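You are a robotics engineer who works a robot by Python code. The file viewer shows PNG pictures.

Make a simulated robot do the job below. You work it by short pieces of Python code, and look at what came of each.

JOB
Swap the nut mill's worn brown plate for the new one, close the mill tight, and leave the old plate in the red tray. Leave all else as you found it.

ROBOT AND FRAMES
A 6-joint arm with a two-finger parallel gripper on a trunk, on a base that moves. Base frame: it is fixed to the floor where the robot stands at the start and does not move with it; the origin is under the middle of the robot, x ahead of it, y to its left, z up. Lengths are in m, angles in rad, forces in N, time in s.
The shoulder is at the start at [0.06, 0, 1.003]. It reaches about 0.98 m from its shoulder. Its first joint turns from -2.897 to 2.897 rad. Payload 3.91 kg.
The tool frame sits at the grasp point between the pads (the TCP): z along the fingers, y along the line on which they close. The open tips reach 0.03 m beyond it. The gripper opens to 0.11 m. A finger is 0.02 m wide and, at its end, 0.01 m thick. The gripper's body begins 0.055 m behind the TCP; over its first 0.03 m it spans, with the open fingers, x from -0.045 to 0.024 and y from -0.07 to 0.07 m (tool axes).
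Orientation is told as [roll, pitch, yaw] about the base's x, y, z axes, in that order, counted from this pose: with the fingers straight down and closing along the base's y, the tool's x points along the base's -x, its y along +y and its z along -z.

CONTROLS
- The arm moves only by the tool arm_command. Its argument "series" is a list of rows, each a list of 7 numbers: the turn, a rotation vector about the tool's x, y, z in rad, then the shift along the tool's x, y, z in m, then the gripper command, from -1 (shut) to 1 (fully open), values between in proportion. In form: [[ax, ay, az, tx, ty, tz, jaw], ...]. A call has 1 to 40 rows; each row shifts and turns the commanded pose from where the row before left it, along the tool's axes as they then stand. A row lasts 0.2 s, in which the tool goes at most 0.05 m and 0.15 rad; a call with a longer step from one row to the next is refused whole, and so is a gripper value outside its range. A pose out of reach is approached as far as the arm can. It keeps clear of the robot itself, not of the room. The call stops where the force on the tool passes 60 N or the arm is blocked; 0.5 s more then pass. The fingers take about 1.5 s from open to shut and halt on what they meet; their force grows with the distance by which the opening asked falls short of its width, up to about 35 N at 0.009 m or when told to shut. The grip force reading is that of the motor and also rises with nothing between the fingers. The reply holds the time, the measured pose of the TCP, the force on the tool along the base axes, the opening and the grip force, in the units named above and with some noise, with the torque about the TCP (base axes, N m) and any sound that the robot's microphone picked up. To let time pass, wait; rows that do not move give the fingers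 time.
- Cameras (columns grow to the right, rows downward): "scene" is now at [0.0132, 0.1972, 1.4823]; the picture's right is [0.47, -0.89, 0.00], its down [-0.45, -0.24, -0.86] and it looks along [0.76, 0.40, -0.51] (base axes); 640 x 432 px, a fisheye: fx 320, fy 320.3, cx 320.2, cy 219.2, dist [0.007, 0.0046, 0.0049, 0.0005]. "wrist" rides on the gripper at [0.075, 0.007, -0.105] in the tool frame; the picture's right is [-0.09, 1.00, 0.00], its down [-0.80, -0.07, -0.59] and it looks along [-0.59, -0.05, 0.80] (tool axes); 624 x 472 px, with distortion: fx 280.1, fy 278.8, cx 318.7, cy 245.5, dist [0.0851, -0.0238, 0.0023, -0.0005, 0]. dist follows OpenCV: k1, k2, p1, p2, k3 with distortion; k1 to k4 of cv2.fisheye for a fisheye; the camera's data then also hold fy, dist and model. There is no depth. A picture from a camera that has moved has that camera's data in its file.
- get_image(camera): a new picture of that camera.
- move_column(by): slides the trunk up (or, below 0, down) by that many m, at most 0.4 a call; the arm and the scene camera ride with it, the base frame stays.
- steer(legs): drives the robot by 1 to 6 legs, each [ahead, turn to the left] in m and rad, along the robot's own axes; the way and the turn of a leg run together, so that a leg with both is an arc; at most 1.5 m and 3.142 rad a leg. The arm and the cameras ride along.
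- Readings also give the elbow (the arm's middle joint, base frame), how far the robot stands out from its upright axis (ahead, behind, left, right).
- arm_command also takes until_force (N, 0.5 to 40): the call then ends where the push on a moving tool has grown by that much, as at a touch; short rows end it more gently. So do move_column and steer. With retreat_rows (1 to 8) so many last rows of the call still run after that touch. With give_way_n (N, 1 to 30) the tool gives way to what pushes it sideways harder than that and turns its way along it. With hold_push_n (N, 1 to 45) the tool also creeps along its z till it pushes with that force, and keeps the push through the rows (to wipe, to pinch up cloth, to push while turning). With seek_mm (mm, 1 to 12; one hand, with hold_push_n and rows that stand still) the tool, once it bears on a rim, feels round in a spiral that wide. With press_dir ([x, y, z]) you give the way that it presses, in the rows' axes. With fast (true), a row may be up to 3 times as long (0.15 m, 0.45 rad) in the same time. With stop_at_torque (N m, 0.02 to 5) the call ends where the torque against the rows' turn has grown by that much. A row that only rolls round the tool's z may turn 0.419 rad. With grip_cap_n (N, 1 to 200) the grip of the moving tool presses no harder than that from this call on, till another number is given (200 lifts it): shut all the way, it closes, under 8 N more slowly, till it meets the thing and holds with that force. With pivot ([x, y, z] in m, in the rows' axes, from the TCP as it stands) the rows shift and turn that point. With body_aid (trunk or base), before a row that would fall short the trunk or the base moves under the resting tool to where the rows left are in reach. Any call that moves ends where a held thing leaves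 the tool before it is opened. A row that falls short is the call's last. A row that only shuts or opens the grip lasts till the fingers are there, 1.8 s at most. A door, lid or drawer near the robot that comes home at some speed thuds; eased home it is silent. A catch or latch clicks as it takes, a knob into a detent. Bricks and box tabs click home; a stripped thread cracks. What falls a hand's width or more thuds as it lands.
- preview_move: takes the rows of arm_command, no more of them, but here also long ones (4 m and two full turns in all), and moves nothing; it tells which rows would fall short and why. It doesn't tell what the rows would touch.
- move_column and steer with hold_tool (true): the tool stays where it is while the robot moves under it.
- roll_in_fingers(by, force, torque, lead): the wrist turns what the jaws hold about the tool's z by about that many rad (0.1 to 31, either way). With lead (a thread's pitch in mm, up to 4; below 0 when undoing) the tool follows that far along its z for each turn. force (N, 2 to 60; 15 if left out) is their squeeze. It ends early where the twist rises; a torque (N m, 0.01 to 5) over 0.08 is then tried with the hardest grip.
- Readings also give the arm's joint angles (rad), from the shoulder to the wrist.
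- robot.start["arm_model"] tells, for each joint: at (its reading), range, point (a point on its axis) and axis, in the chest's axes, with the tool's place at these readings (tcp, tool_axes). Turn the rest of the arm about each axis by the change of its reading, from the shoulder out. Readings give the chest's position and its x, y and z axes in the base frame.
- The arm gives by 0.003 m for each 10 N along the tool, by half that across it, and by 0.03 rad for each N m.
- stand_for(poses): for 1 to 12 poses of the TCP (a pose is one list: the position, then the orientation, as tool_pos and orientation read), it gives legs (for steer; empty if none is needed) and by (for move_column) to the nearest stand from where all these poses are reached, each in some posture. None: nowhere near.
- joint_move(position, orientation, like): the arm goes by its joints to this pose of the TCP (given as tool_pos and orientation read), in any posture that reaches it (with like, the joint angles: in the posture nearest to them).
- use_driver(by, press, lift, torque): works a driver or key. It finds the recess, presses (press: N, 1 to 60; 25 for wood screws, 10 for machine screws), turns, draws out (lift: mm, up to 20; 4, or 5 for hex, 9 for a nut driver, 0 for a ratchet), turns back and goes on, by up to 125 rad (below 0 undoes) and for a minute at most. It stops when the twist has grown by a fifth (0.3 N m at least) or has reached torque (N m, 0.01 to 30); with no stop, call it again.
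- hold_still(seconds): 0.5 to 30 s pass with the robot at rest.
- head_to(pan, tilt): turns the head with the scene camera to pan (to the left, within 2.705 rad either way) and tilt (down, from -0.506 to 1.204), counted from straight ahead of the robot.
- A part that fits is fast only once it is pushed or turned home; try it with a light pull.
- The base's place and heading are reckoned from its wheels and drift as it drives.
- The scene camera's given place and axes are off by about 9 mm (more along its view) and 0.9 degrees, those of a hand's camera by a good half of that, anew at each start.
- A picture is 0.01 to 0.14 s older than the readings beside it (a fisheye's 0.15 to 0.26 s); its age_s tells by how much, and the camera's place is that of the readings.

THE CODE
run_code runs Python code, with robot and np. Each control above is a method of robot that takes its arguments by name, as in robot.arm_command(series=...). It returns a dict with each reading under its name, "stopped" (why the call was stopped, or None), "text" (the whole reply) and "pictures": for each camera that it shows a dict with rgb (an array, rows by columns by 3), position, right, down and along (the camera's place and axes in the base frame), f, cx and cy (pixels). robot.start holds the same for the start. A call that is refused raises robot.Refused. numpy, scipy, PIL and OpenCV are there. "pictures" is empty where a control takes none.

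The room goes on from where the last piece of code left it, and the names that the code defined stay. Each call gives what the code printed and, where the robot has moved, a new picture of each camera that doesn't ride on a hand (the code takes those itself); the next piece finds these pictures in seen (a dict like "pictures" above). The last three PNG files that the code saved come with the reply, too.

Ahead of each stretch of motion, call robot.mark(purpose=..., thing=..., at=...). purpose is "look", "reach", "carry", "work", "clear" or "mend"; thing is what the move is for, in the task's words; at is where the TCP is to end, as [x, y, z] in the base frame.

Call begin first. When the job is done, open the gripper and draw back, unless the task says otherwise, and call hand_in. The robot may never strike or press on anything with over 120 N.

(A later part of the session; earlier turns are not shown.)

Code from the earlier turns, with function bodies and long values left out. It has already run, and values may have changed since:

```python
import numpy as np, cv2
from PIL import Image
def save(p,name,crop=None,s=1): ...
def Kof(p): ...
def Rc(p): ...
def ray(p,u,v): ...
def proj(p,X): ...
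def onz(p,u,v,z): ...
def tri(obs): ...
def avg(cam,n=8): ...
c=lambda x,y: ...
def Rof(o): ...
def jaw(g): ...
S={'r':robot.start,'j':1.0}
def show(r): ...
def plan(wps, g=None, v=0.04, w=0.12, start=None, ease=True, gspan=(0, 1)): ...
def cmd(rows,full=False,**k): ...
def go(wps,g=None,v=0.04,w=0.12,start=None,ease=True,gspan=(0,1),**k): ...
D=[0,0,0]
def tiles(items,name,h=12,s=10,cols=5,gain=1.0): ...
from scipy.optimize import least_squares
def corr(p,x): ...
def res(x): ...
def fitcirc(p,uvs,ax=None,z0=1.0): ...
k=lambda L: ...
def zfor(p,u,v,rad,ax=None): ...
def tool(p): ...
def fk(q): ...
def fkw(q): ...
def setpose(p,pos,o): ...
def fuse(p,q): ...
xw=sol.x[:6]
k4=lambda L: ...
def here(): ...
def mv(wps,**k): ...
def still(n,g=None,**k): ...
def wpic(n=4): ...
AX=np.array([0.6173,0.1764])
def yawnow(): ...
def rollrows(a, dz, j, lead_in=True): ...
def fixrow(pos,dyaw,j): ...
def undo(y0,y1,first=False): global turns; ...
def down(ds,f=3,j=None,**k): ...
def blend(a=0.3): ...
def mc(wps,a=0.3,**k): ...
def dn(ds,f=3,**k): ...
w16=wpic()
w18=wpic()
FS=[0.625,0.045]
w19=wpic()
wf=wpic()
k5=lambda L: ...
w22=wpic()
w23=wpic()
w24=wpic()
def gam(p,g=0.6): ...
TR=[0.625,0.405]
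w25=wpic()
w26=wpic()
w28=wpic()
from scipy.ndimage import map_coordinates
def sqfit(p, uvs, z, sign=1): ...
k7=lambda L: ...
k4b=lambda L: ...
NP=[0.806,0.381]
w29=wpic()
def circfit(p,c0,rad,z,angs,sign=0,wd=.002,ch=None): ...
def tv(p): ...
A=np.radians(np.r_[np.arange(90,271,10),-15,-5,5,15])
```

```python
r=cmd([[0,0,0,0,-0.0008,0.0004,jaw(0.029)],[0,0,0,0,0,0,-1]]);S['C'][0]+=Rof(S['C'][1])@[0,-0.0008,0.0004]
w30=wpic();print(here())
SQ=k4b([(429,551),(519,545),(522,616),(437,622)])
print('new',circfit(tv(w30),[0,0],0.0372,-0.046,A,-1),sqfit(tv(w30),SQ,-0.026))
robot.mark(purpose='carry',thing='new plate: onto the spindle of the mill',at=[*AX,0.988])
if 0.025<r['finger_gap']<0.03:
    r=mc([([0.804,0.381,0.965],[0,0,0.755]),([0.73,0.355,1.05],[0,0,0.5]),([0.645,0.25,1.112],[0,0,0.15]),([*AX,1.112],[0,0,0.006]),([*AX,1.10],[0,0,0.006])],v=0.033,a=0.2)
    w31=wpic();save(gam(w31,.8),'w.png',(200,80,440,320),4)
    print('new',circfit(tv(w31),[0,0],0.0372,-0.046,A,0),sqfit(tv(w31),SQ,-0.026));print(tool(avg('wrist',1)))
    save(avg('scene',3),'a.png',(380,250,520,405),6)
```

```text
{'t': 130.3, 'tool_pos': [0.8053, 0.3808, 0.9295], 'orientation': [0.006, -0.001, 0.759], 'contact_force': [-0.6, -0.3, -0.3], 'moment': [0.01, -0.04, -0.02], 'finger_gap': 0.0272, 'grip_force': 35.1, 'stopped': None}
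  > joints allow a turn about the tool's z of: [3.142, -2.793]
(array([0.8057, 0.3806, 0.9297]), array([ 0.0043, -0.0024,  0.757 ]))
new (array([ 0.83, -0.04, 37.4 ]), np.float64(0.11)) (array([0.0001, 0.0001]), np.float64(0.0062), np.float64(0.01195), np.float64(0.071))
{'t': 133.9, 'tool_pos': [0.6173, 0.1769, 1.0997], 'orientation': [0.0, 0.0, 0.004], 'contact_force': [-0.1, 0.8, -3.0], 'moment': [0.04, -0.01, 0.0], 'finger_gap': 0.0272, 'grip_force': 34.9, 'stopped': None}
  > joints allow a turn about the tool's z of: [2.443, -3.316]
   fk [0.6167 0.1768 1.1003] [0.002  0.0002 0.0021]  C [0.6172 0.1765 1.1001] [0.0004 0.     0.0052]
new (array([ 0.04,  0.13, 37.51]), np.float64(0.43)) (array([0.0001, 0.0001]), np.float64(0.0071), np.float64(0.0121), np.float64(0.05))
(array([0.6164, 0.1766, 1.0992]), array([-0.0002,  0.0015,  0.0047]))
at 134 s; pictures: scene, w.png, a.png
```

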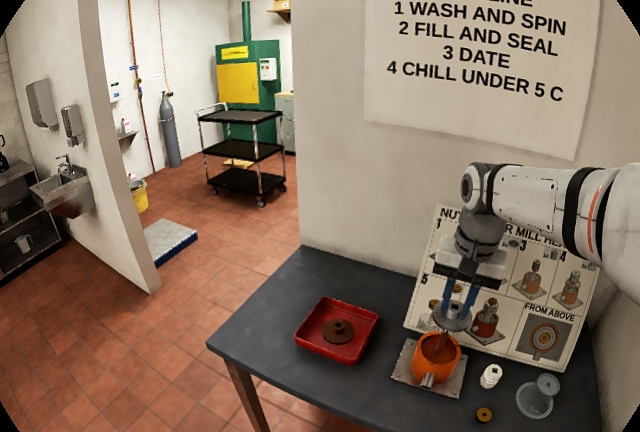

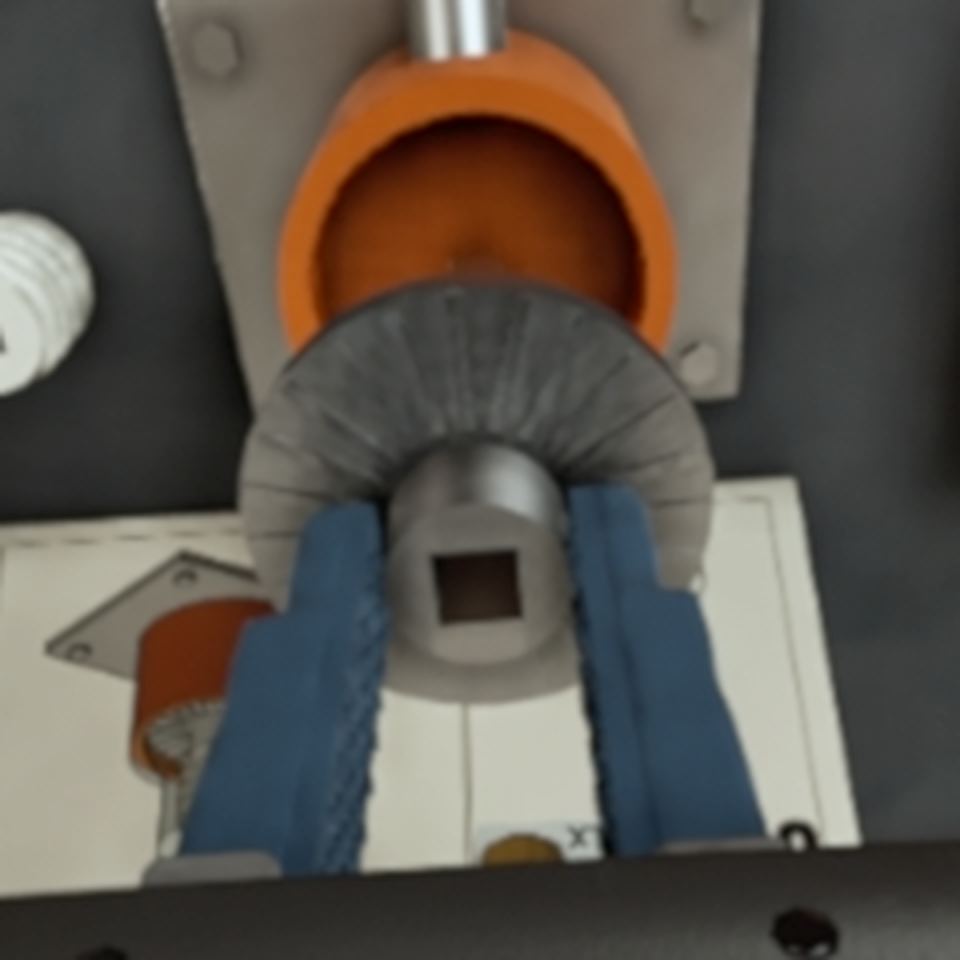

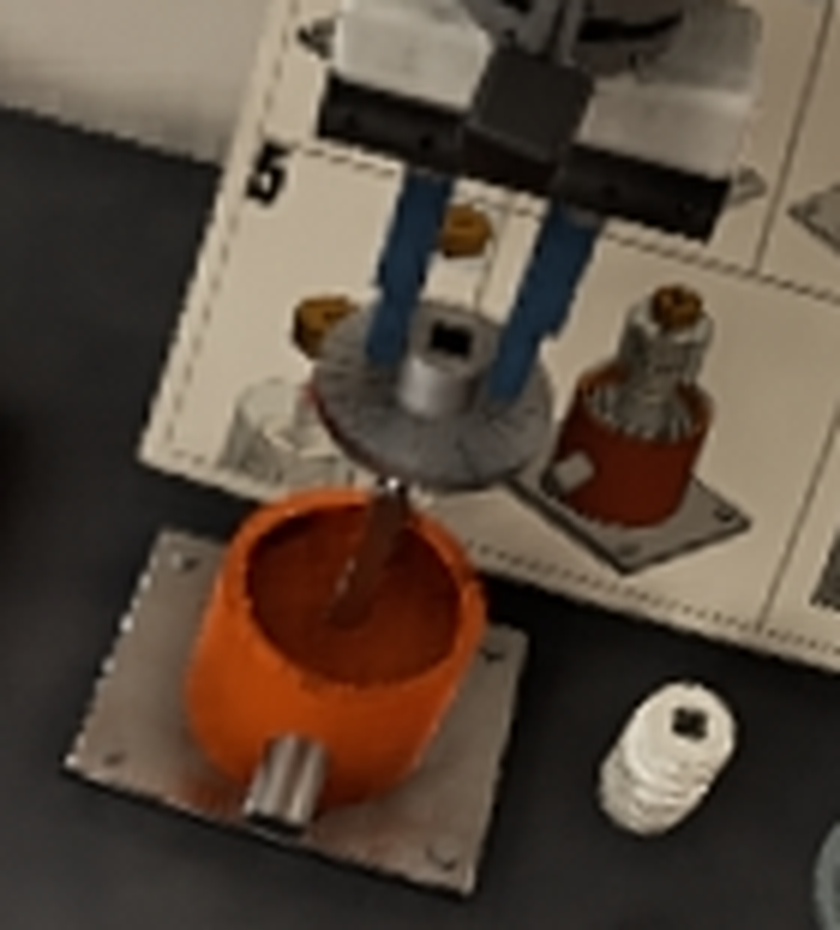

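```python
r=mc([([0.6172,0.1764,1.064],[0,0,0.002])],v=0.005,until_force=4,a=0.2)
w32=wpic()
def pair(ps,name,crop,s,g=.7):
    ims=[Image.fromarray(gam(p,g)['rgb']).crop(crop) for p in ps];ims=[i.resize((i.width*s,i.height*s),Image.LANCZOS) for i in ims]
    o=Image.new('RGB',(ims[0].width*len(ims),ims[0].height))
    for n,i in enumerate(ims):o.paste(i,(n*i.width,0))
    o.save(name)
pair([w25,w32],'w.png',(294,200,344,250),12)
for p in (w25,w32):
    print(circfit(tv(p),[-0.002,0],0.003,-0.026,np.radians(np.arange(0,360,15)),-1,wd=.0018))
print(sqfit(tv(w32),SQ,-0.026))
```

```text
{'t': 136.4, 'tool_pos': [0.6159, 0.178, 1.0624], 'orientation': [-0.001, 0.0, 0.006], 'contact_force': [0.2, 0.6, -2.9], 'moment': [0.0, -0.01, 0.0], 'finger_gap': 0.0272, 'grip_force': 35.0, 'stopped': None}
  > joints allow a turn about the tool's z of: [2.443, -3.316]
   fk [0.6168 0.1768 1.0634] [0.0019 0.0002 0.0019]  C [0.6171 0.1765 1.0639] [0.0004 0.     0.002 ]
(array([-2.64, -0.3 ,  3.18]), np.float64(0.05))
(array([-1.17,  0.08,  3.77]), np.float64(0.79))
Traceback (most recent call last):
  File "code42", line 11, in <module>
    print(sqfit(tv(w32),SQ,-0.026))
          ~~~~~^^^^^^^^^^^^^^^^^^^
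  File "code39", line 14, in sqfit
    s=least_squares(f,[*c0,a0,.006],loss='soft_l1',f_scale=.1,x_scale=[1e-3,1e-3,.1,1e-3]);return s.x[:2],round((s.x[2]+.7)%(np.pi/2)-.7,4),round(2*s.x[3],5),round(np.std(s.fun),3)
ValueError: Residuals are not finite in the initial point.
at 136 s; pictures: scene, w.png
```

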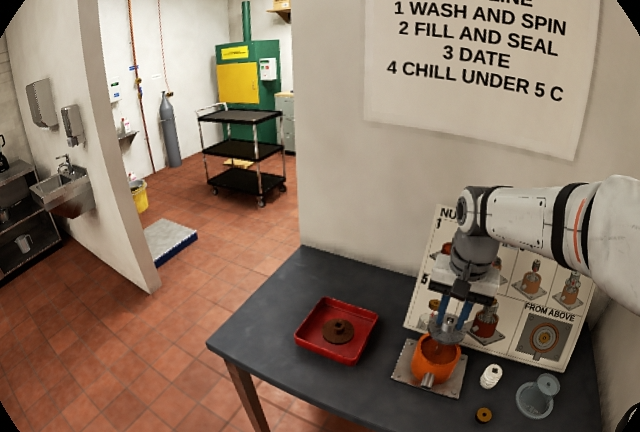

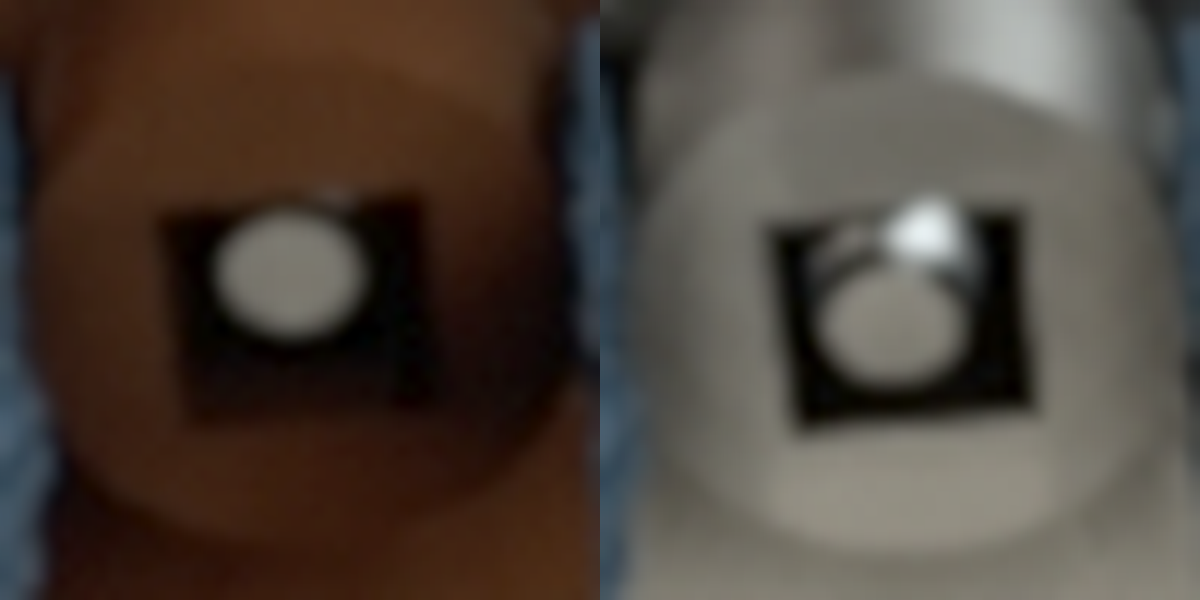

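```python
j=-1
rows=[[0,0,0,-0.0004,-0.0004,0.001,j]]+[[0,0,0,0,0,0.0015,j]]*6+[[0,0,0,0,0,0.004,j]]*12
r=cmd(rows,until_force=4);S['C'][0]+=[0.0004,-0.0004,0];S['C'][0][2]=here()[0][2];print(here())
w33=wpic();save(gam(w33,.8),'w.png',(200,80,440,320),4)
```

```text
{'t': 137.8, 'tool_pos': [0.6176, 0.1778, 1.061], 'orientation': [0.0, 0.0, 0.006], 'contact_force': [-0.3, -0.3, -2.3], 'moment': [-0.01, 0.02, -0.01], 'finger_gap': 0.0272, 'grip_force': 35.2, 'stopped': "stopped in row 4: the force on the tool changed by as much as was asked; the commanded pose now lies on the row's line, as far along as the tool got"}
  > joints allow a turn about the tool's z of: [2.443, -3.316]
  > stopped in row 4: the force on the tool changed by as much as was asked; the commanded pose now lies on the row's line, as far along as the tool got
(array([0.6174, 0.1767, 1.0619]), array([ 0.0006, -0.0015,  0.0028]))
at 138 s; pictures: scene, w.png
```

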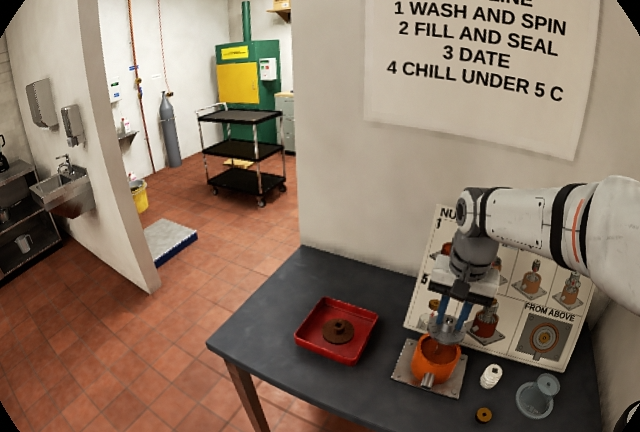

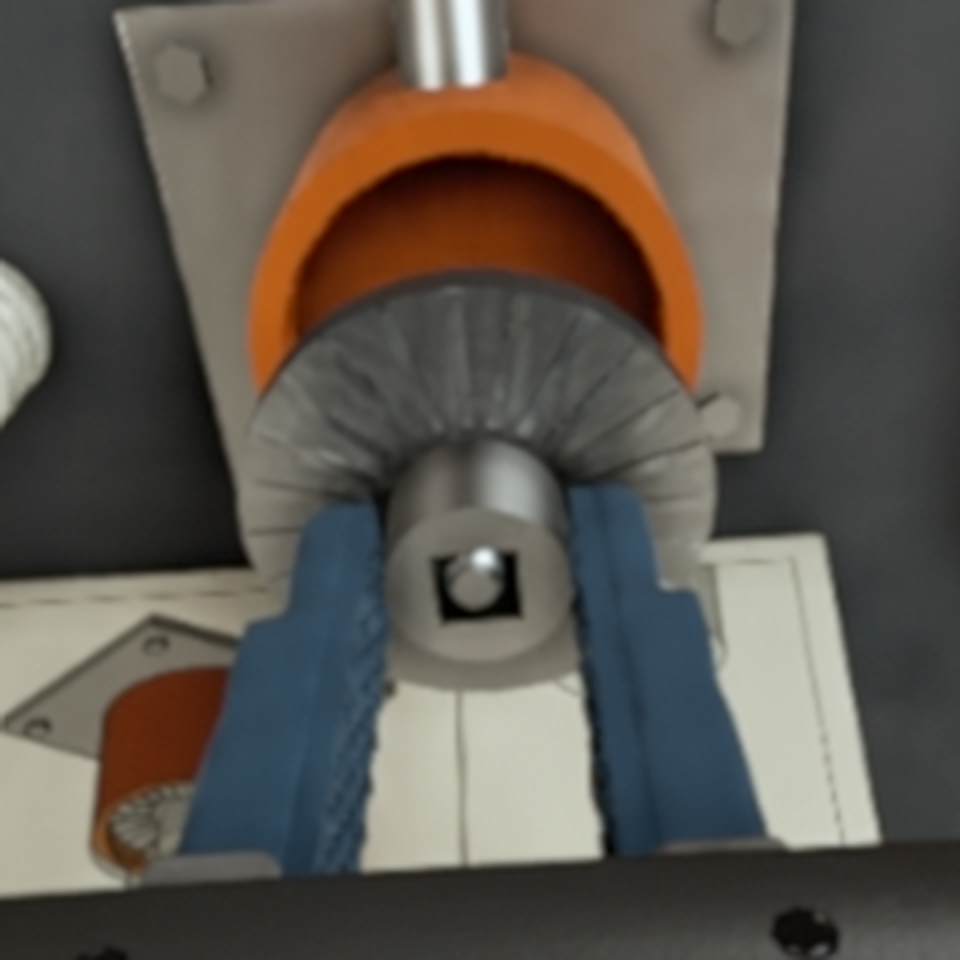

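```python
pair([w32,w33],'w.png',(250,135,390,265),5)
pair([w32,w33],'w2.png',(294,200,344,250),12)
def edges(p,c0,rad,z,angs,sign=0,wd=.002):
    g=cv2.GaussianBlur(p['rgb'].astype(float),(0,0),0.5);pts=[]
    for a in angs:
        n=np.array([np.cos(a),np.sin(a)]);s=np.linspace(-wd,wd,61);Q=np.array(c0)+(rad+s[:,None])*n
        uv=proj(p,np.c_[Q,np.full(61,z)]);I=np.array([map_coordinates(g[...,i],[uv[:,1],uv[:,0]],order=3) for i in range(3)])
        G=np.gradient(I,axis=1);d=(np.linalg.norm(G,axis=0) if sign==0 else np.clip(sign*G.mean(0),1e-6,None))**4
        pts.append(rad+d@s/d.sum())
    return np.round(np.array(pts)*1000,2)
for nm,p in [('old',w25),('w30',w30),('w31',w31),('w32',w32),('w33',w33)]:
    print(nm,'disc far',edges(tv(p),[0,0],0.0365,-0.046,[-.1,.1],0,.003),'hub near,far',edges(tv(p),[0,0],0.014,-0.026,[np.pi,0]),'sides',edges(tv(p),[0,0],0.0375,-0.046,[np.pi/2,-np.pi/2]))
```

```text
old disc far [37.14 37.24] hub near,far [14.21 14.77] sides [37.73 37.8 ]
w30 disc far [38.17 38.05] hub near,far [13.52 13.73] sides [37.46 37.69]
w31 disc far [37.63 37.57] hub near,far [13.51 13.7 ] sides [37.02 37.05]
w32 disc far [37.66 37.58] hub near,far [13.51 13.74] sides [37.41 37.65]
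w33 disc far [34.61 34.59] hub near,far [13.   13.19] sides [37.38 37.68]
at 138 s; pictures: w.png, w2.png
```

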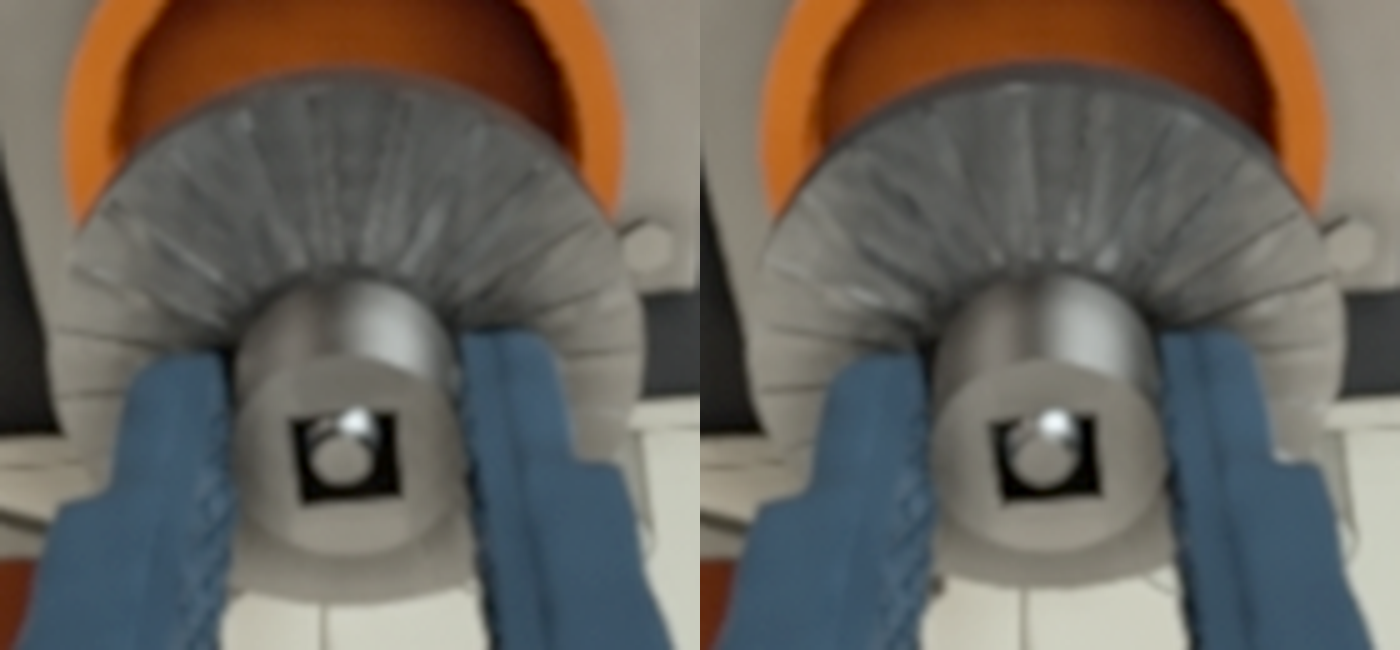

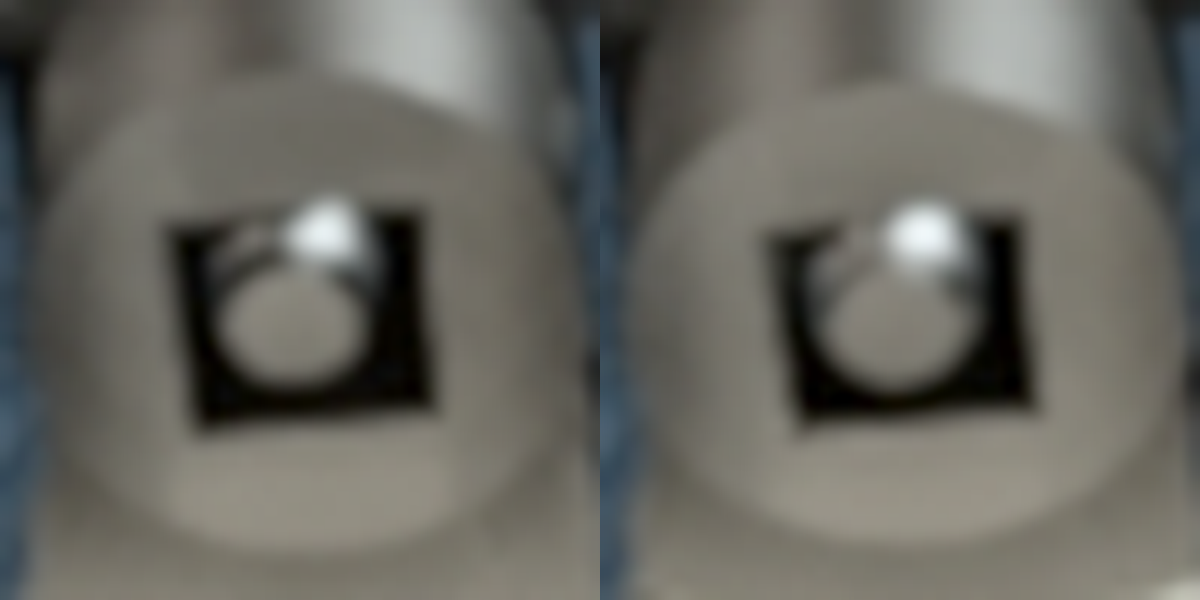

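```python
robot.mark(purpose='work',thing='new plate: ease its bore onto the square spindle',at=[0.6165,0.1764,0.988])
rows=[[0,0,0,0,-0.00025,0.0008,j]]+[[0,0,0,0,0,0.0008,j]]*4
r=cmd(rows,until_force=3.5);S['C'][0]+=[0,-0.00025,0];S['C'][0][2]=here()[0][2];print(here())
w34=wpic();pair([w33,w34],'w.png',(250,135,390,265),5)
def tl(p): print('disc far',edges(tv(p),[0,0],0.0365,-0.046,[-.1,.1],0,.004),'hub near,far',edges(tv(p),[0,0],0.014,-0.026,[np.pi,0]),'sides',edges(tv(p),[0,0],0.0375,-0.046,[np.pi/2,-np.pi/2]))
tl(w34)
```

```text
{'t': 139.1, 'tool_pos': [0.6175, 0.1756, 1.0567], 'orientation': [0.0, 0.0, 0.006], 'contact_force': [-1.0, 0.2, -2.6], 'moment': [0.02, 0.01, 0.0], 'finger_gap': 0.0272, 'grip_force': 35.0, 'stopped': None}
  > joints allow a turn about the tool's z of: [2.443, -3.316]
(array([0.6175, 0.1762, 1.0589]), array([0.0019, 0.0002, 0.0019]))
disc far [34.55 34.55] hub near,far [12.95 13.2 ] sides [37.39 37.67]
at 139 s; pictures: scene, w.png
```

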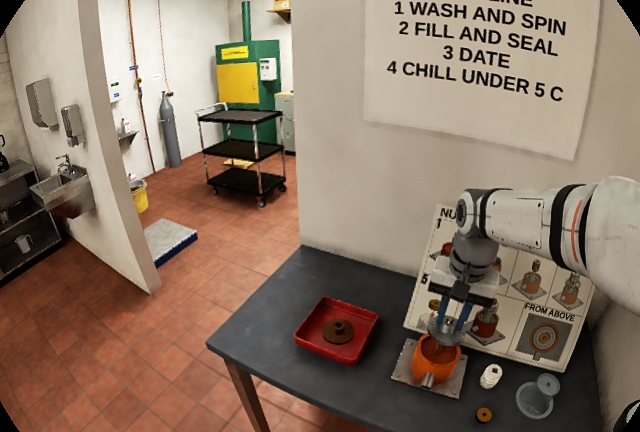

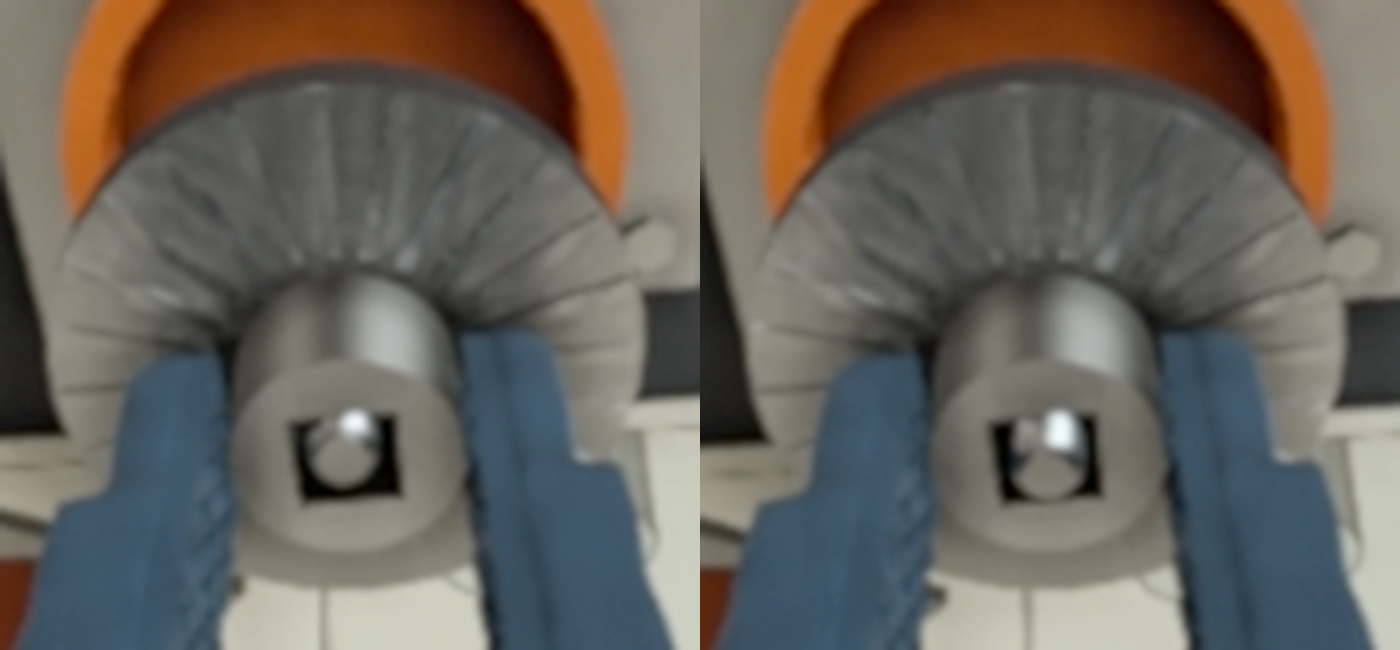

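```python
rows=[[0,0,0,0.0004,0,0.001,j]]*3+[[0,0,0,0,0,0.002,j]]*4+[[0,0,0,0,0,0.004,j]]*12+[[0,0,0,0,0,0.0015,j]]*10
r=cmd(rows,until_force=6);S['C'][0]+=[-0.0012,0,0];S['C'][0][2]=here()[0][2];print(here())
w35=wpic();pair([w23,w35],'w.png',(230,115,410,315),4);tl(w35)
```

```text
{'t': 143.2, 'tool_pos': [0.6161, 0.1776, 1.0071], 'orientation': [-0.001, 0.0, 0.006], 'contact_force': [-1.7, -0.3, -3.2], 'moment': [-0.03, 0.02, 0.0], 'finger_gap': 0.0272, 'grip_force': 34.7, 'stopped': "stopped in row 18: the force on the tool changed by as much as was asked; the commanded pose now lies on the row's line, as far along as the tool got"}
  > joints allow a turn about the tool's z of: [2.443, -3.316]
  > stopped in row 18: the force on the tool changed by as much as was asked; the commanded pose now lies on the row's line, as far along as the tool got
(array([0.6158, 0.1763, 1.0094]), array([0.0017, 0.0001, 0.0016]))
disc far [34.57 34.  ] hub near,far [13.24 13.4 ] sides [37.4  37.59]
at 143 s; pictures: scene, w.png
```

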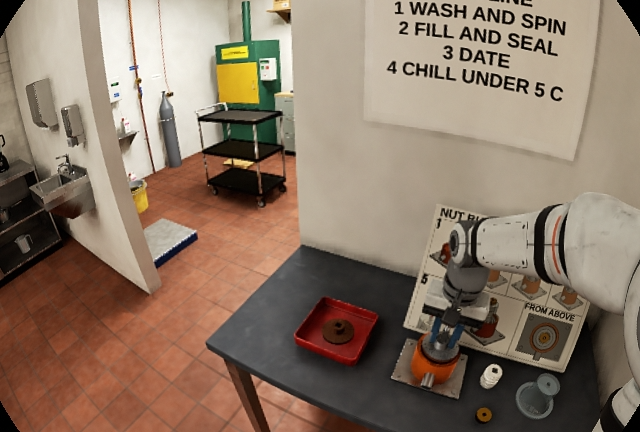

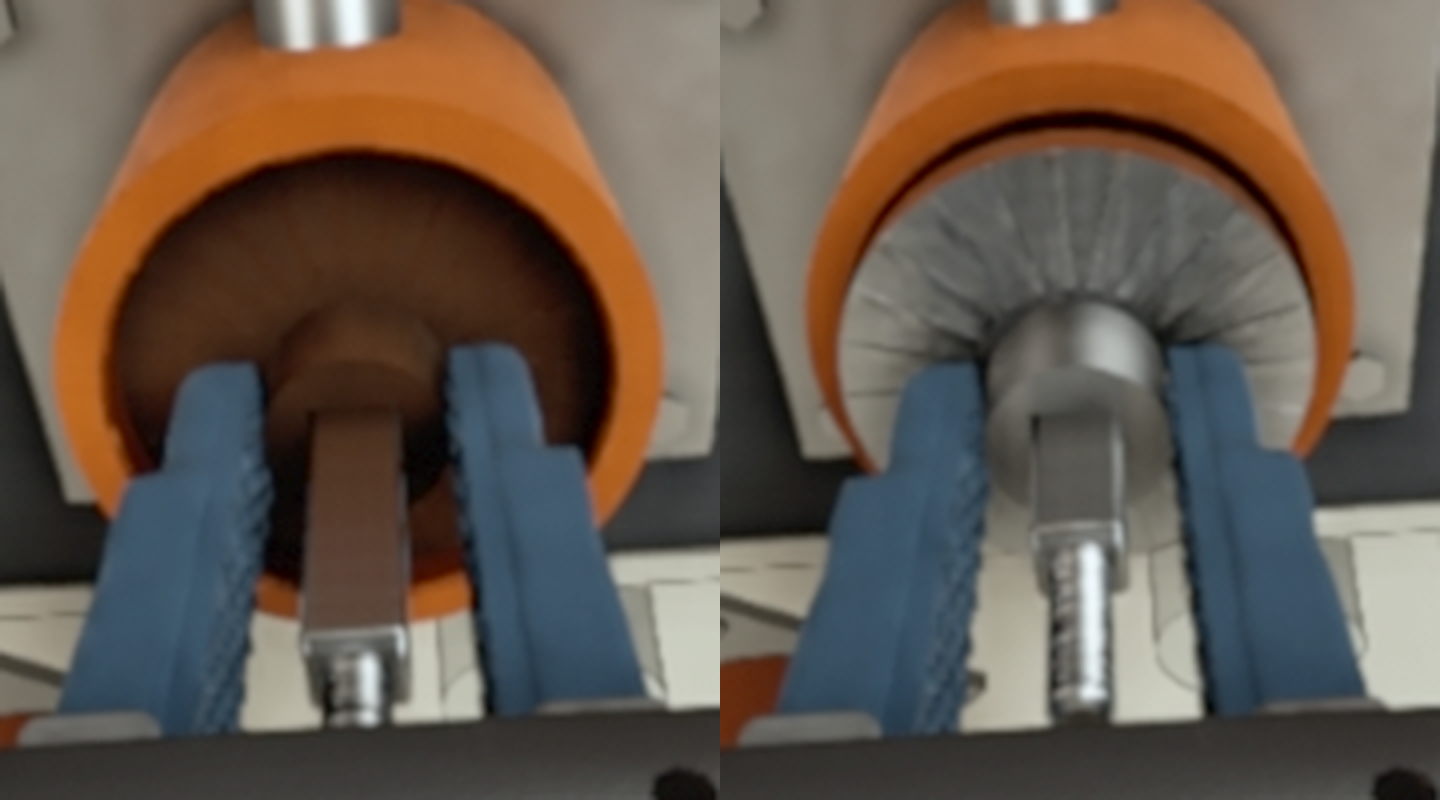

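```python
rows=[[0,0,0,0.0005,0,0.0005,j]]+[[0,0,0,0,0,0.002,j]]*7+[[0,0,0,0,0,0.0012,j]]*7
r=cmd(rows,until_force=7);S['C'][0]+=[-0.0005,0,0];S['C'][0][2]=here()[0][2];print(here())
w36=wpic();pair([w23,w36],'w.png',(230,115,410,315),4);tl(w36)
```

```text
{'t': 146.7, 'tool_pos': [0.6161, 0.176, 0.9887], 'orientation': [0.0, 0.0, 0.004], 'contact_force': [-1.9, 2.0, -2.1], 'moment': [0.03, -0.02, 0.04], 'finger_gap': 0.0272, 'grip_force': 35.3, 'stopped': "stopped in row 15: the force on the tool changed by as much as was asked; the commanded pose now lies on the row's line, as far along as the tool got"}
  > joints allow a turn about the tool's z of: [2.443, -3.316]
  > stopped in row 15: the force on the tool changed by as much as was asked; the commanded pose now lies on the row's line, as far along as the tool got
(array([0.6157, 0.1755, 0.9897]), array([0.002 , 0.0013, 0.0019]))
disc far [33.71 35.39] hub near,far [13.58 13.21] sides [37.51 39.15]
at 147 s; pictures: scene, w.png
```

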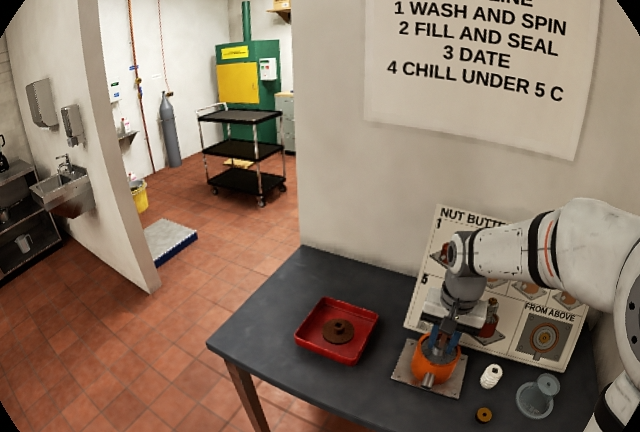

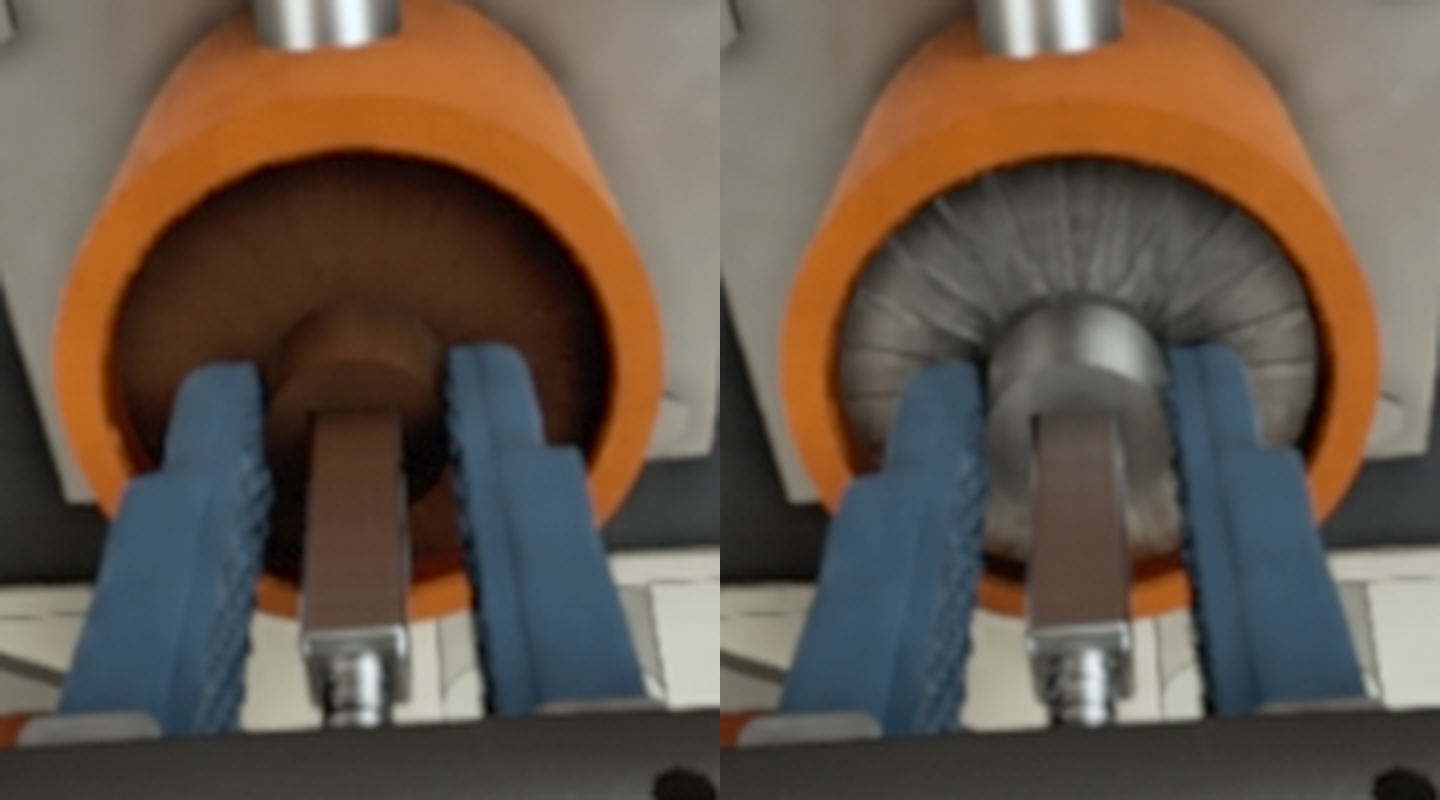

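```python
robot.mark(purpose='clear',thing='new plate',at=[0.6157,0.176,0.99])
r=still(1,g=0.044);blend(0.3)
w37=wpic();pair([w22,w37],'w.png',(270,160,370,300),7,g=.55)
for p in (w22,w37):
    print(circfit(p,AX,0.014,0.962,np.radians(np.arange(60,301,10)),0,.0015))
print(circfit(w37,AX,0.0375,0.943,np.radians(np.r_[np.arange(70,120,10),np.arange(250,300,10),-15,15]),-1,.0015))
```

```text
{'t': 147.5, 'tool_pos': [0.6177, 0.1749, 0.9892], 'orientation': [0.0, 0.0, 0.004], 'contact_force': [-0.3, -0.1, -1.0], 'moment': [0.05, 0.01, -0.01], 'finger_gap': 0.0444, 'grip_force': 0.1, 'stopped': None}
  > mean force: [-1.04, 1.17, -0.41]
  > joints allow a turn about the tool's z of: [2.443, -3.316]
   fk [0.6164 0.1749 0.9893] [0.0024 0.0004 0.0019]
(array([616.99, 176.51,  13.91]), np.float64(0.37))
(array([616.67, 176.03,  13.96]), np.float64(0.24))
(array([617.79, 176.02,  37.52]), np.float64(0.8))
at 148 s; pictures: scene, w.png
```

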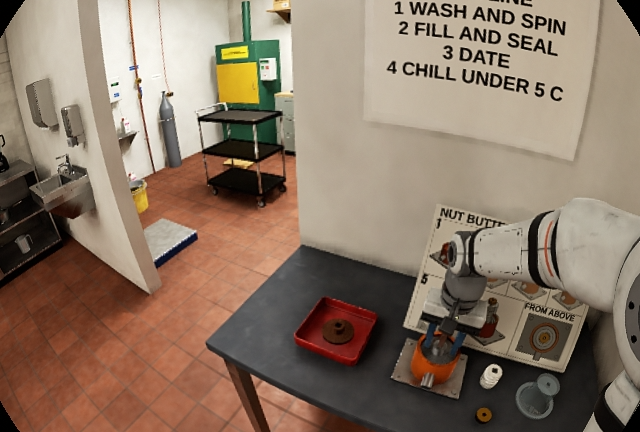

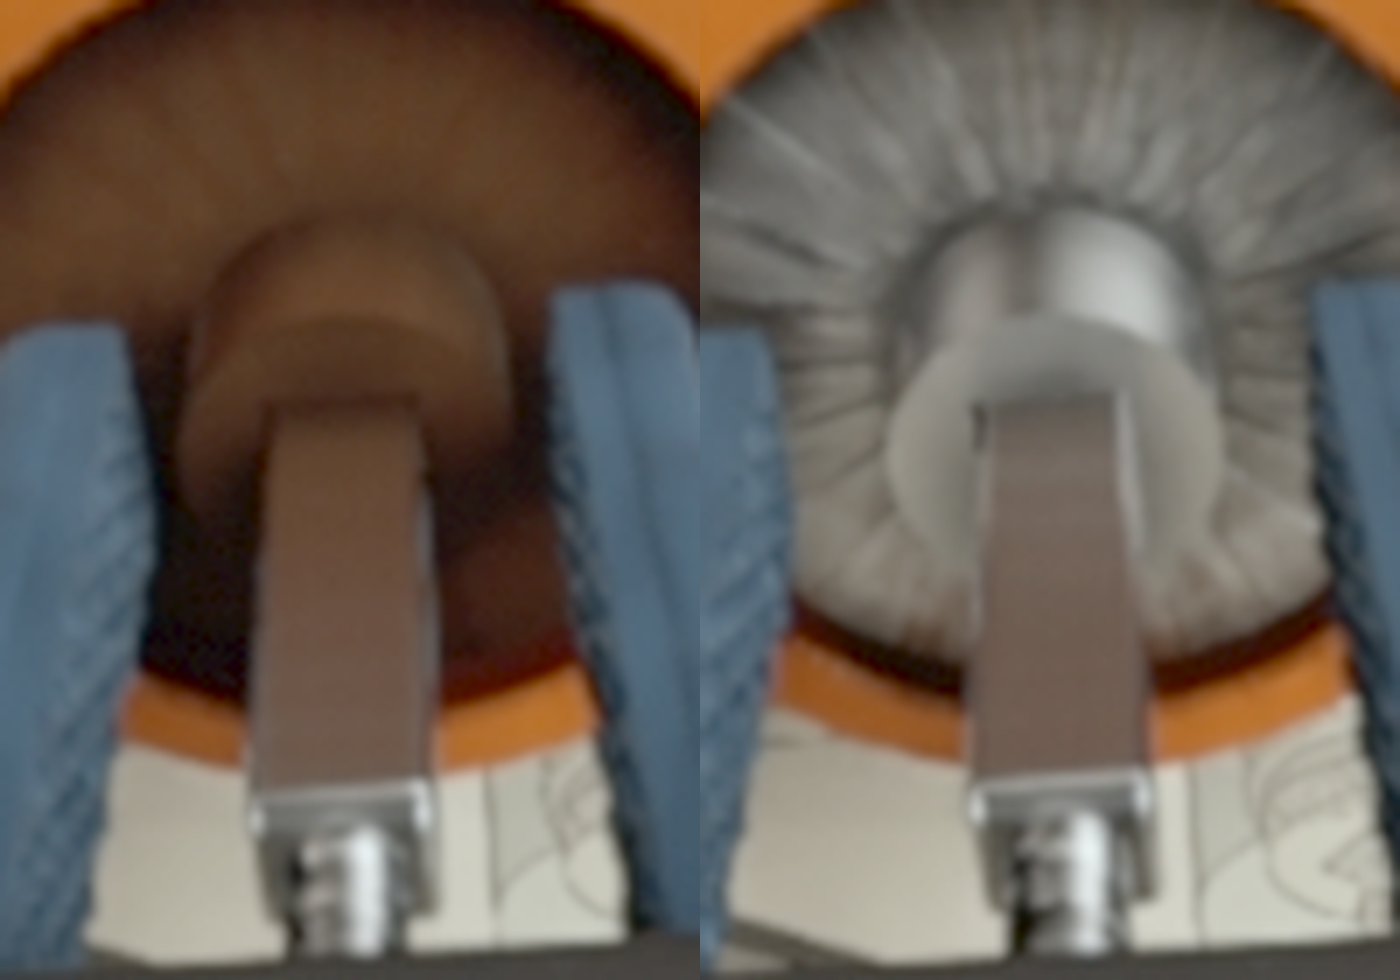

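```python
robot.mark(purpose='reach',thing='white feed screw',at=[*FS,0.917])
r=mc([([0.617,0.176,1.06],D),([0.617,0.174,1.085],D),([0.619,0.13,1.087],D),([0.623,0.07,1.05],D),([*FS,0.98],D),([*FS,0.925],D)],g=0.052,gspan=(0.3,0.7),v=0.035,a=0.2)
r=mc([([*FS,0.9171],D)],g=0.043,a=0.2)
w38=wpic();pair([wf,w38],'w.png',(270,175,370,300),7,g=.9)
FSQ=[(200+x/4-.5,110+y/4-.5) for x,y in [(418,566),(526,559),(530,639),(429,646)]]
for p in (w19,wf,w38): print(sqfit(tv(p),FSQ,0.0045))
```

```text
{'t': 150.3, 'tool_pos': [0.6234, 0.0443, 0.9256], 'orientation': [-0.001, -0.002, 0.006], 'contact_force': [0.0, 0.0, -0.4], 'moment': [0.01, -0.01, -0.01], 'finger_gap': 0.0501, 'grip_force': 0.0, 'stopped': None}
  > joints allow a turn about the tool's z of: [2.793, -3.142]
   fk [0.624  0.0442 0.9258] [ 0.0004 -0.0036  0.0018]  C [0.6248 0.0448 0.9252] [ 0.0001 -0.0007  0.0004]
{'t': 151.0, 'tool_pos': [0.6237, 0.0455, 0.9154], 'orientation': [-0.001, -0.002, 0.006], 'contact_force': [-0.9, -0.8, 0.4], 'moment': [0.01, 0.03, 0.01], 'finger_gap': 0.0432, 'grip_force': 0.0, 'stopped': None}
  > joints allow a turn about the tool's z of: [2.793, -3.142]
   fk [0.6243 0.045  0.9166] [ 0.0002 -0.0016  0.0038]  C [0.6249 0.045  0.917 ] [ 0.     -0.0003  0.0008]
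(array([0.0006, 0.0003]), np.float64(0.0011), np.float64(0.01228), np.float64(0.171))
(array([0.0007, 0.0001]), np.float64(0.0031), np.float64(0.01246), np.float64(0.048))
(array([0.0015, 0.0005]), np.float64(0.0154), np.float64(0.01247), np.float64(0.091))
at 151 s; pictures: scene, w.png
```

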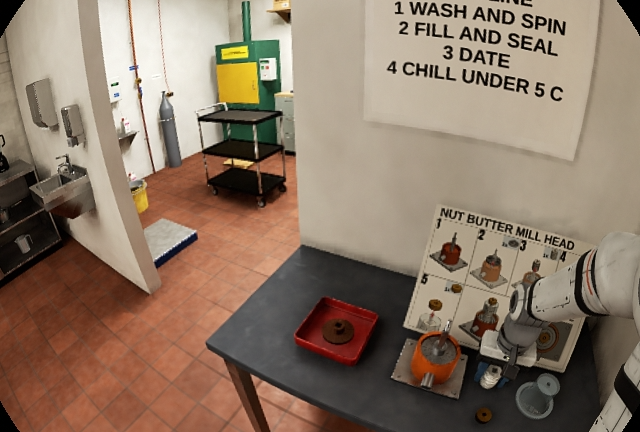

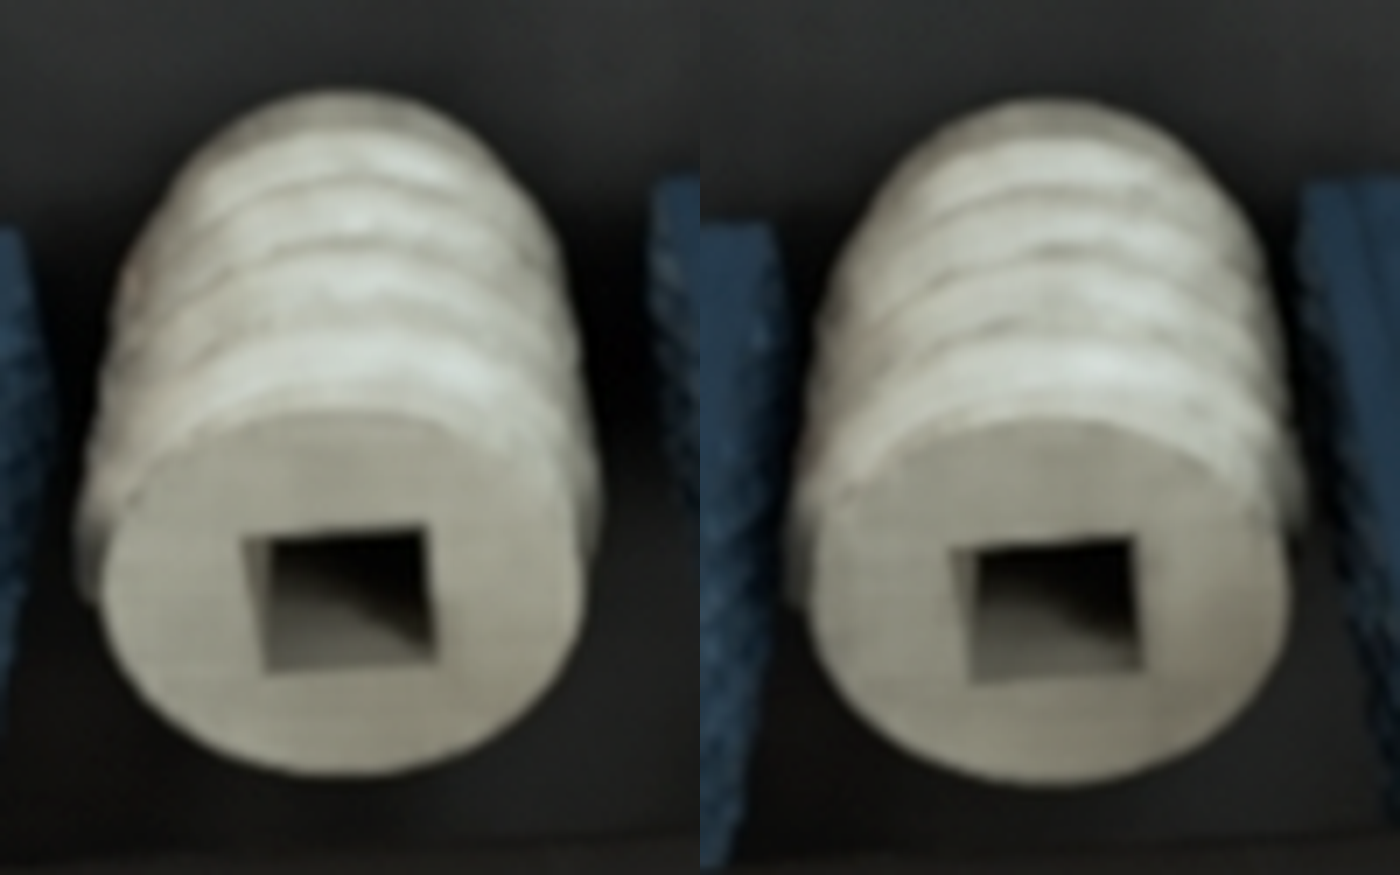

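```python
r=cmd([[0,0,0,-0.0006,0.0002,0,jaw(0.038)],[0,0,0,0,0,0,-1]],grip_cap_n=25);S['C'][0]+=[0.0006,0.0002,0];print(here())
w39=wpic();print(sqfit(tv(w39),FSQ,0.0045))
robot.mark(purpose='carry',thing='white feed screw: back onto the spindle',at=[*AX,1.003])
if 0.033<r['finger_gap']<0.04:
    r=mc([([*FS,0.975],D),([0.623,0.07,1.06],D),([0.619,0.13,1.10],D),([0.617,0.1762,1.10],D),([0.617,0.1762,1.088],D)],v=0.033,a=0.2)
    w40=wpic();print(sqfit(tv(w40),FSQ,0.0045));pair([w19,w40],'w.png',(250,100,390,300),5,g=.9)
# the bowl rim as a ruler for where the hand really is
RA=np.radians(np.arange(100,261,10))
for nm,p in [('w18',w18),('w19',w19),('w23',w23),('w24',w24),('w25',w25),('w33',w33),('w34',w34),('w36',w36),('w40',w40)]:
    print(nm,circfit(p,AX,0.039,0.9505,RA,0,.0015))
```

```text
{'t': 152.4, 'tool_pos': [0.6249, 0.0458, 0.9154], 'orientation': [-0.001, -0.002, 0.006], 'contact_force': [-0.7, 0.2, -0.5], 'moment': [0.0, 0.01, 0.0], 'finger_gap': 0.0361, 'grip_force': 20.9, 'stopped': None}
  > joints allow a turn about the tool's z of: [2.793, -3.142]
(array([0.6246, 0.0451, 0.9163]), array([-0.    ,  0.0004,  0.0028]))
(array([0.0008, 0.0001]), np.float64(0.0075), np.float64(0.01243), np.float64(0.102))
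{'t': 155.0, 'tool_pos': [0.6159, 0.1777, 1.0864], 'orientation': [-0.001, 0.0, 0.006], 'contact_force': [-0.2, 0.2, -0.6], 'moment': [0.02, 0.03, 0.0], 'finger_gap': 0.0361, 'grip_force': 20.8, 'stopped': None}
  > joints allow a turn about the tool's z of: [2.443, -3.316]
   fk [0.616  0.1765 1.0873] [ 0.0002 -0.0005  0.0018]  C [0.6168 0.1763 1.0879] [ 0.     -0.0001  0.0004]
(array([0.0009, 0.0002]), np.float64(0.0046), np.float64(0.01232), np.float64(0.165))
w18 (array([617.1 , 177.16,  38.6 ]), np.float64(0.13))
w19 (array([615.79, 176.27,  38.25]), np.float64(0.1))
w23 (array([616.89, 176.71,  38.61]), np.float64(0.11))
w24 (array([617.28, 176.43,  39.15]), np.float64(0.09))
w25 (array([616.39, 176.72,  38.47]), np.float64(0.21))
w33 (array([616.42, 176.57,  38.47]), np.float64(0.14))
w34 (array([617.06, 176.57,  38.73]), np.float64(0.15))
w36 (array([616.33, 176.28,  38.67]), np.float64(0.1))
w40 (array([616.38, 176.46,  38.61]), np.float64(0.14))
at 155 s; pictures: scene, w.png
```

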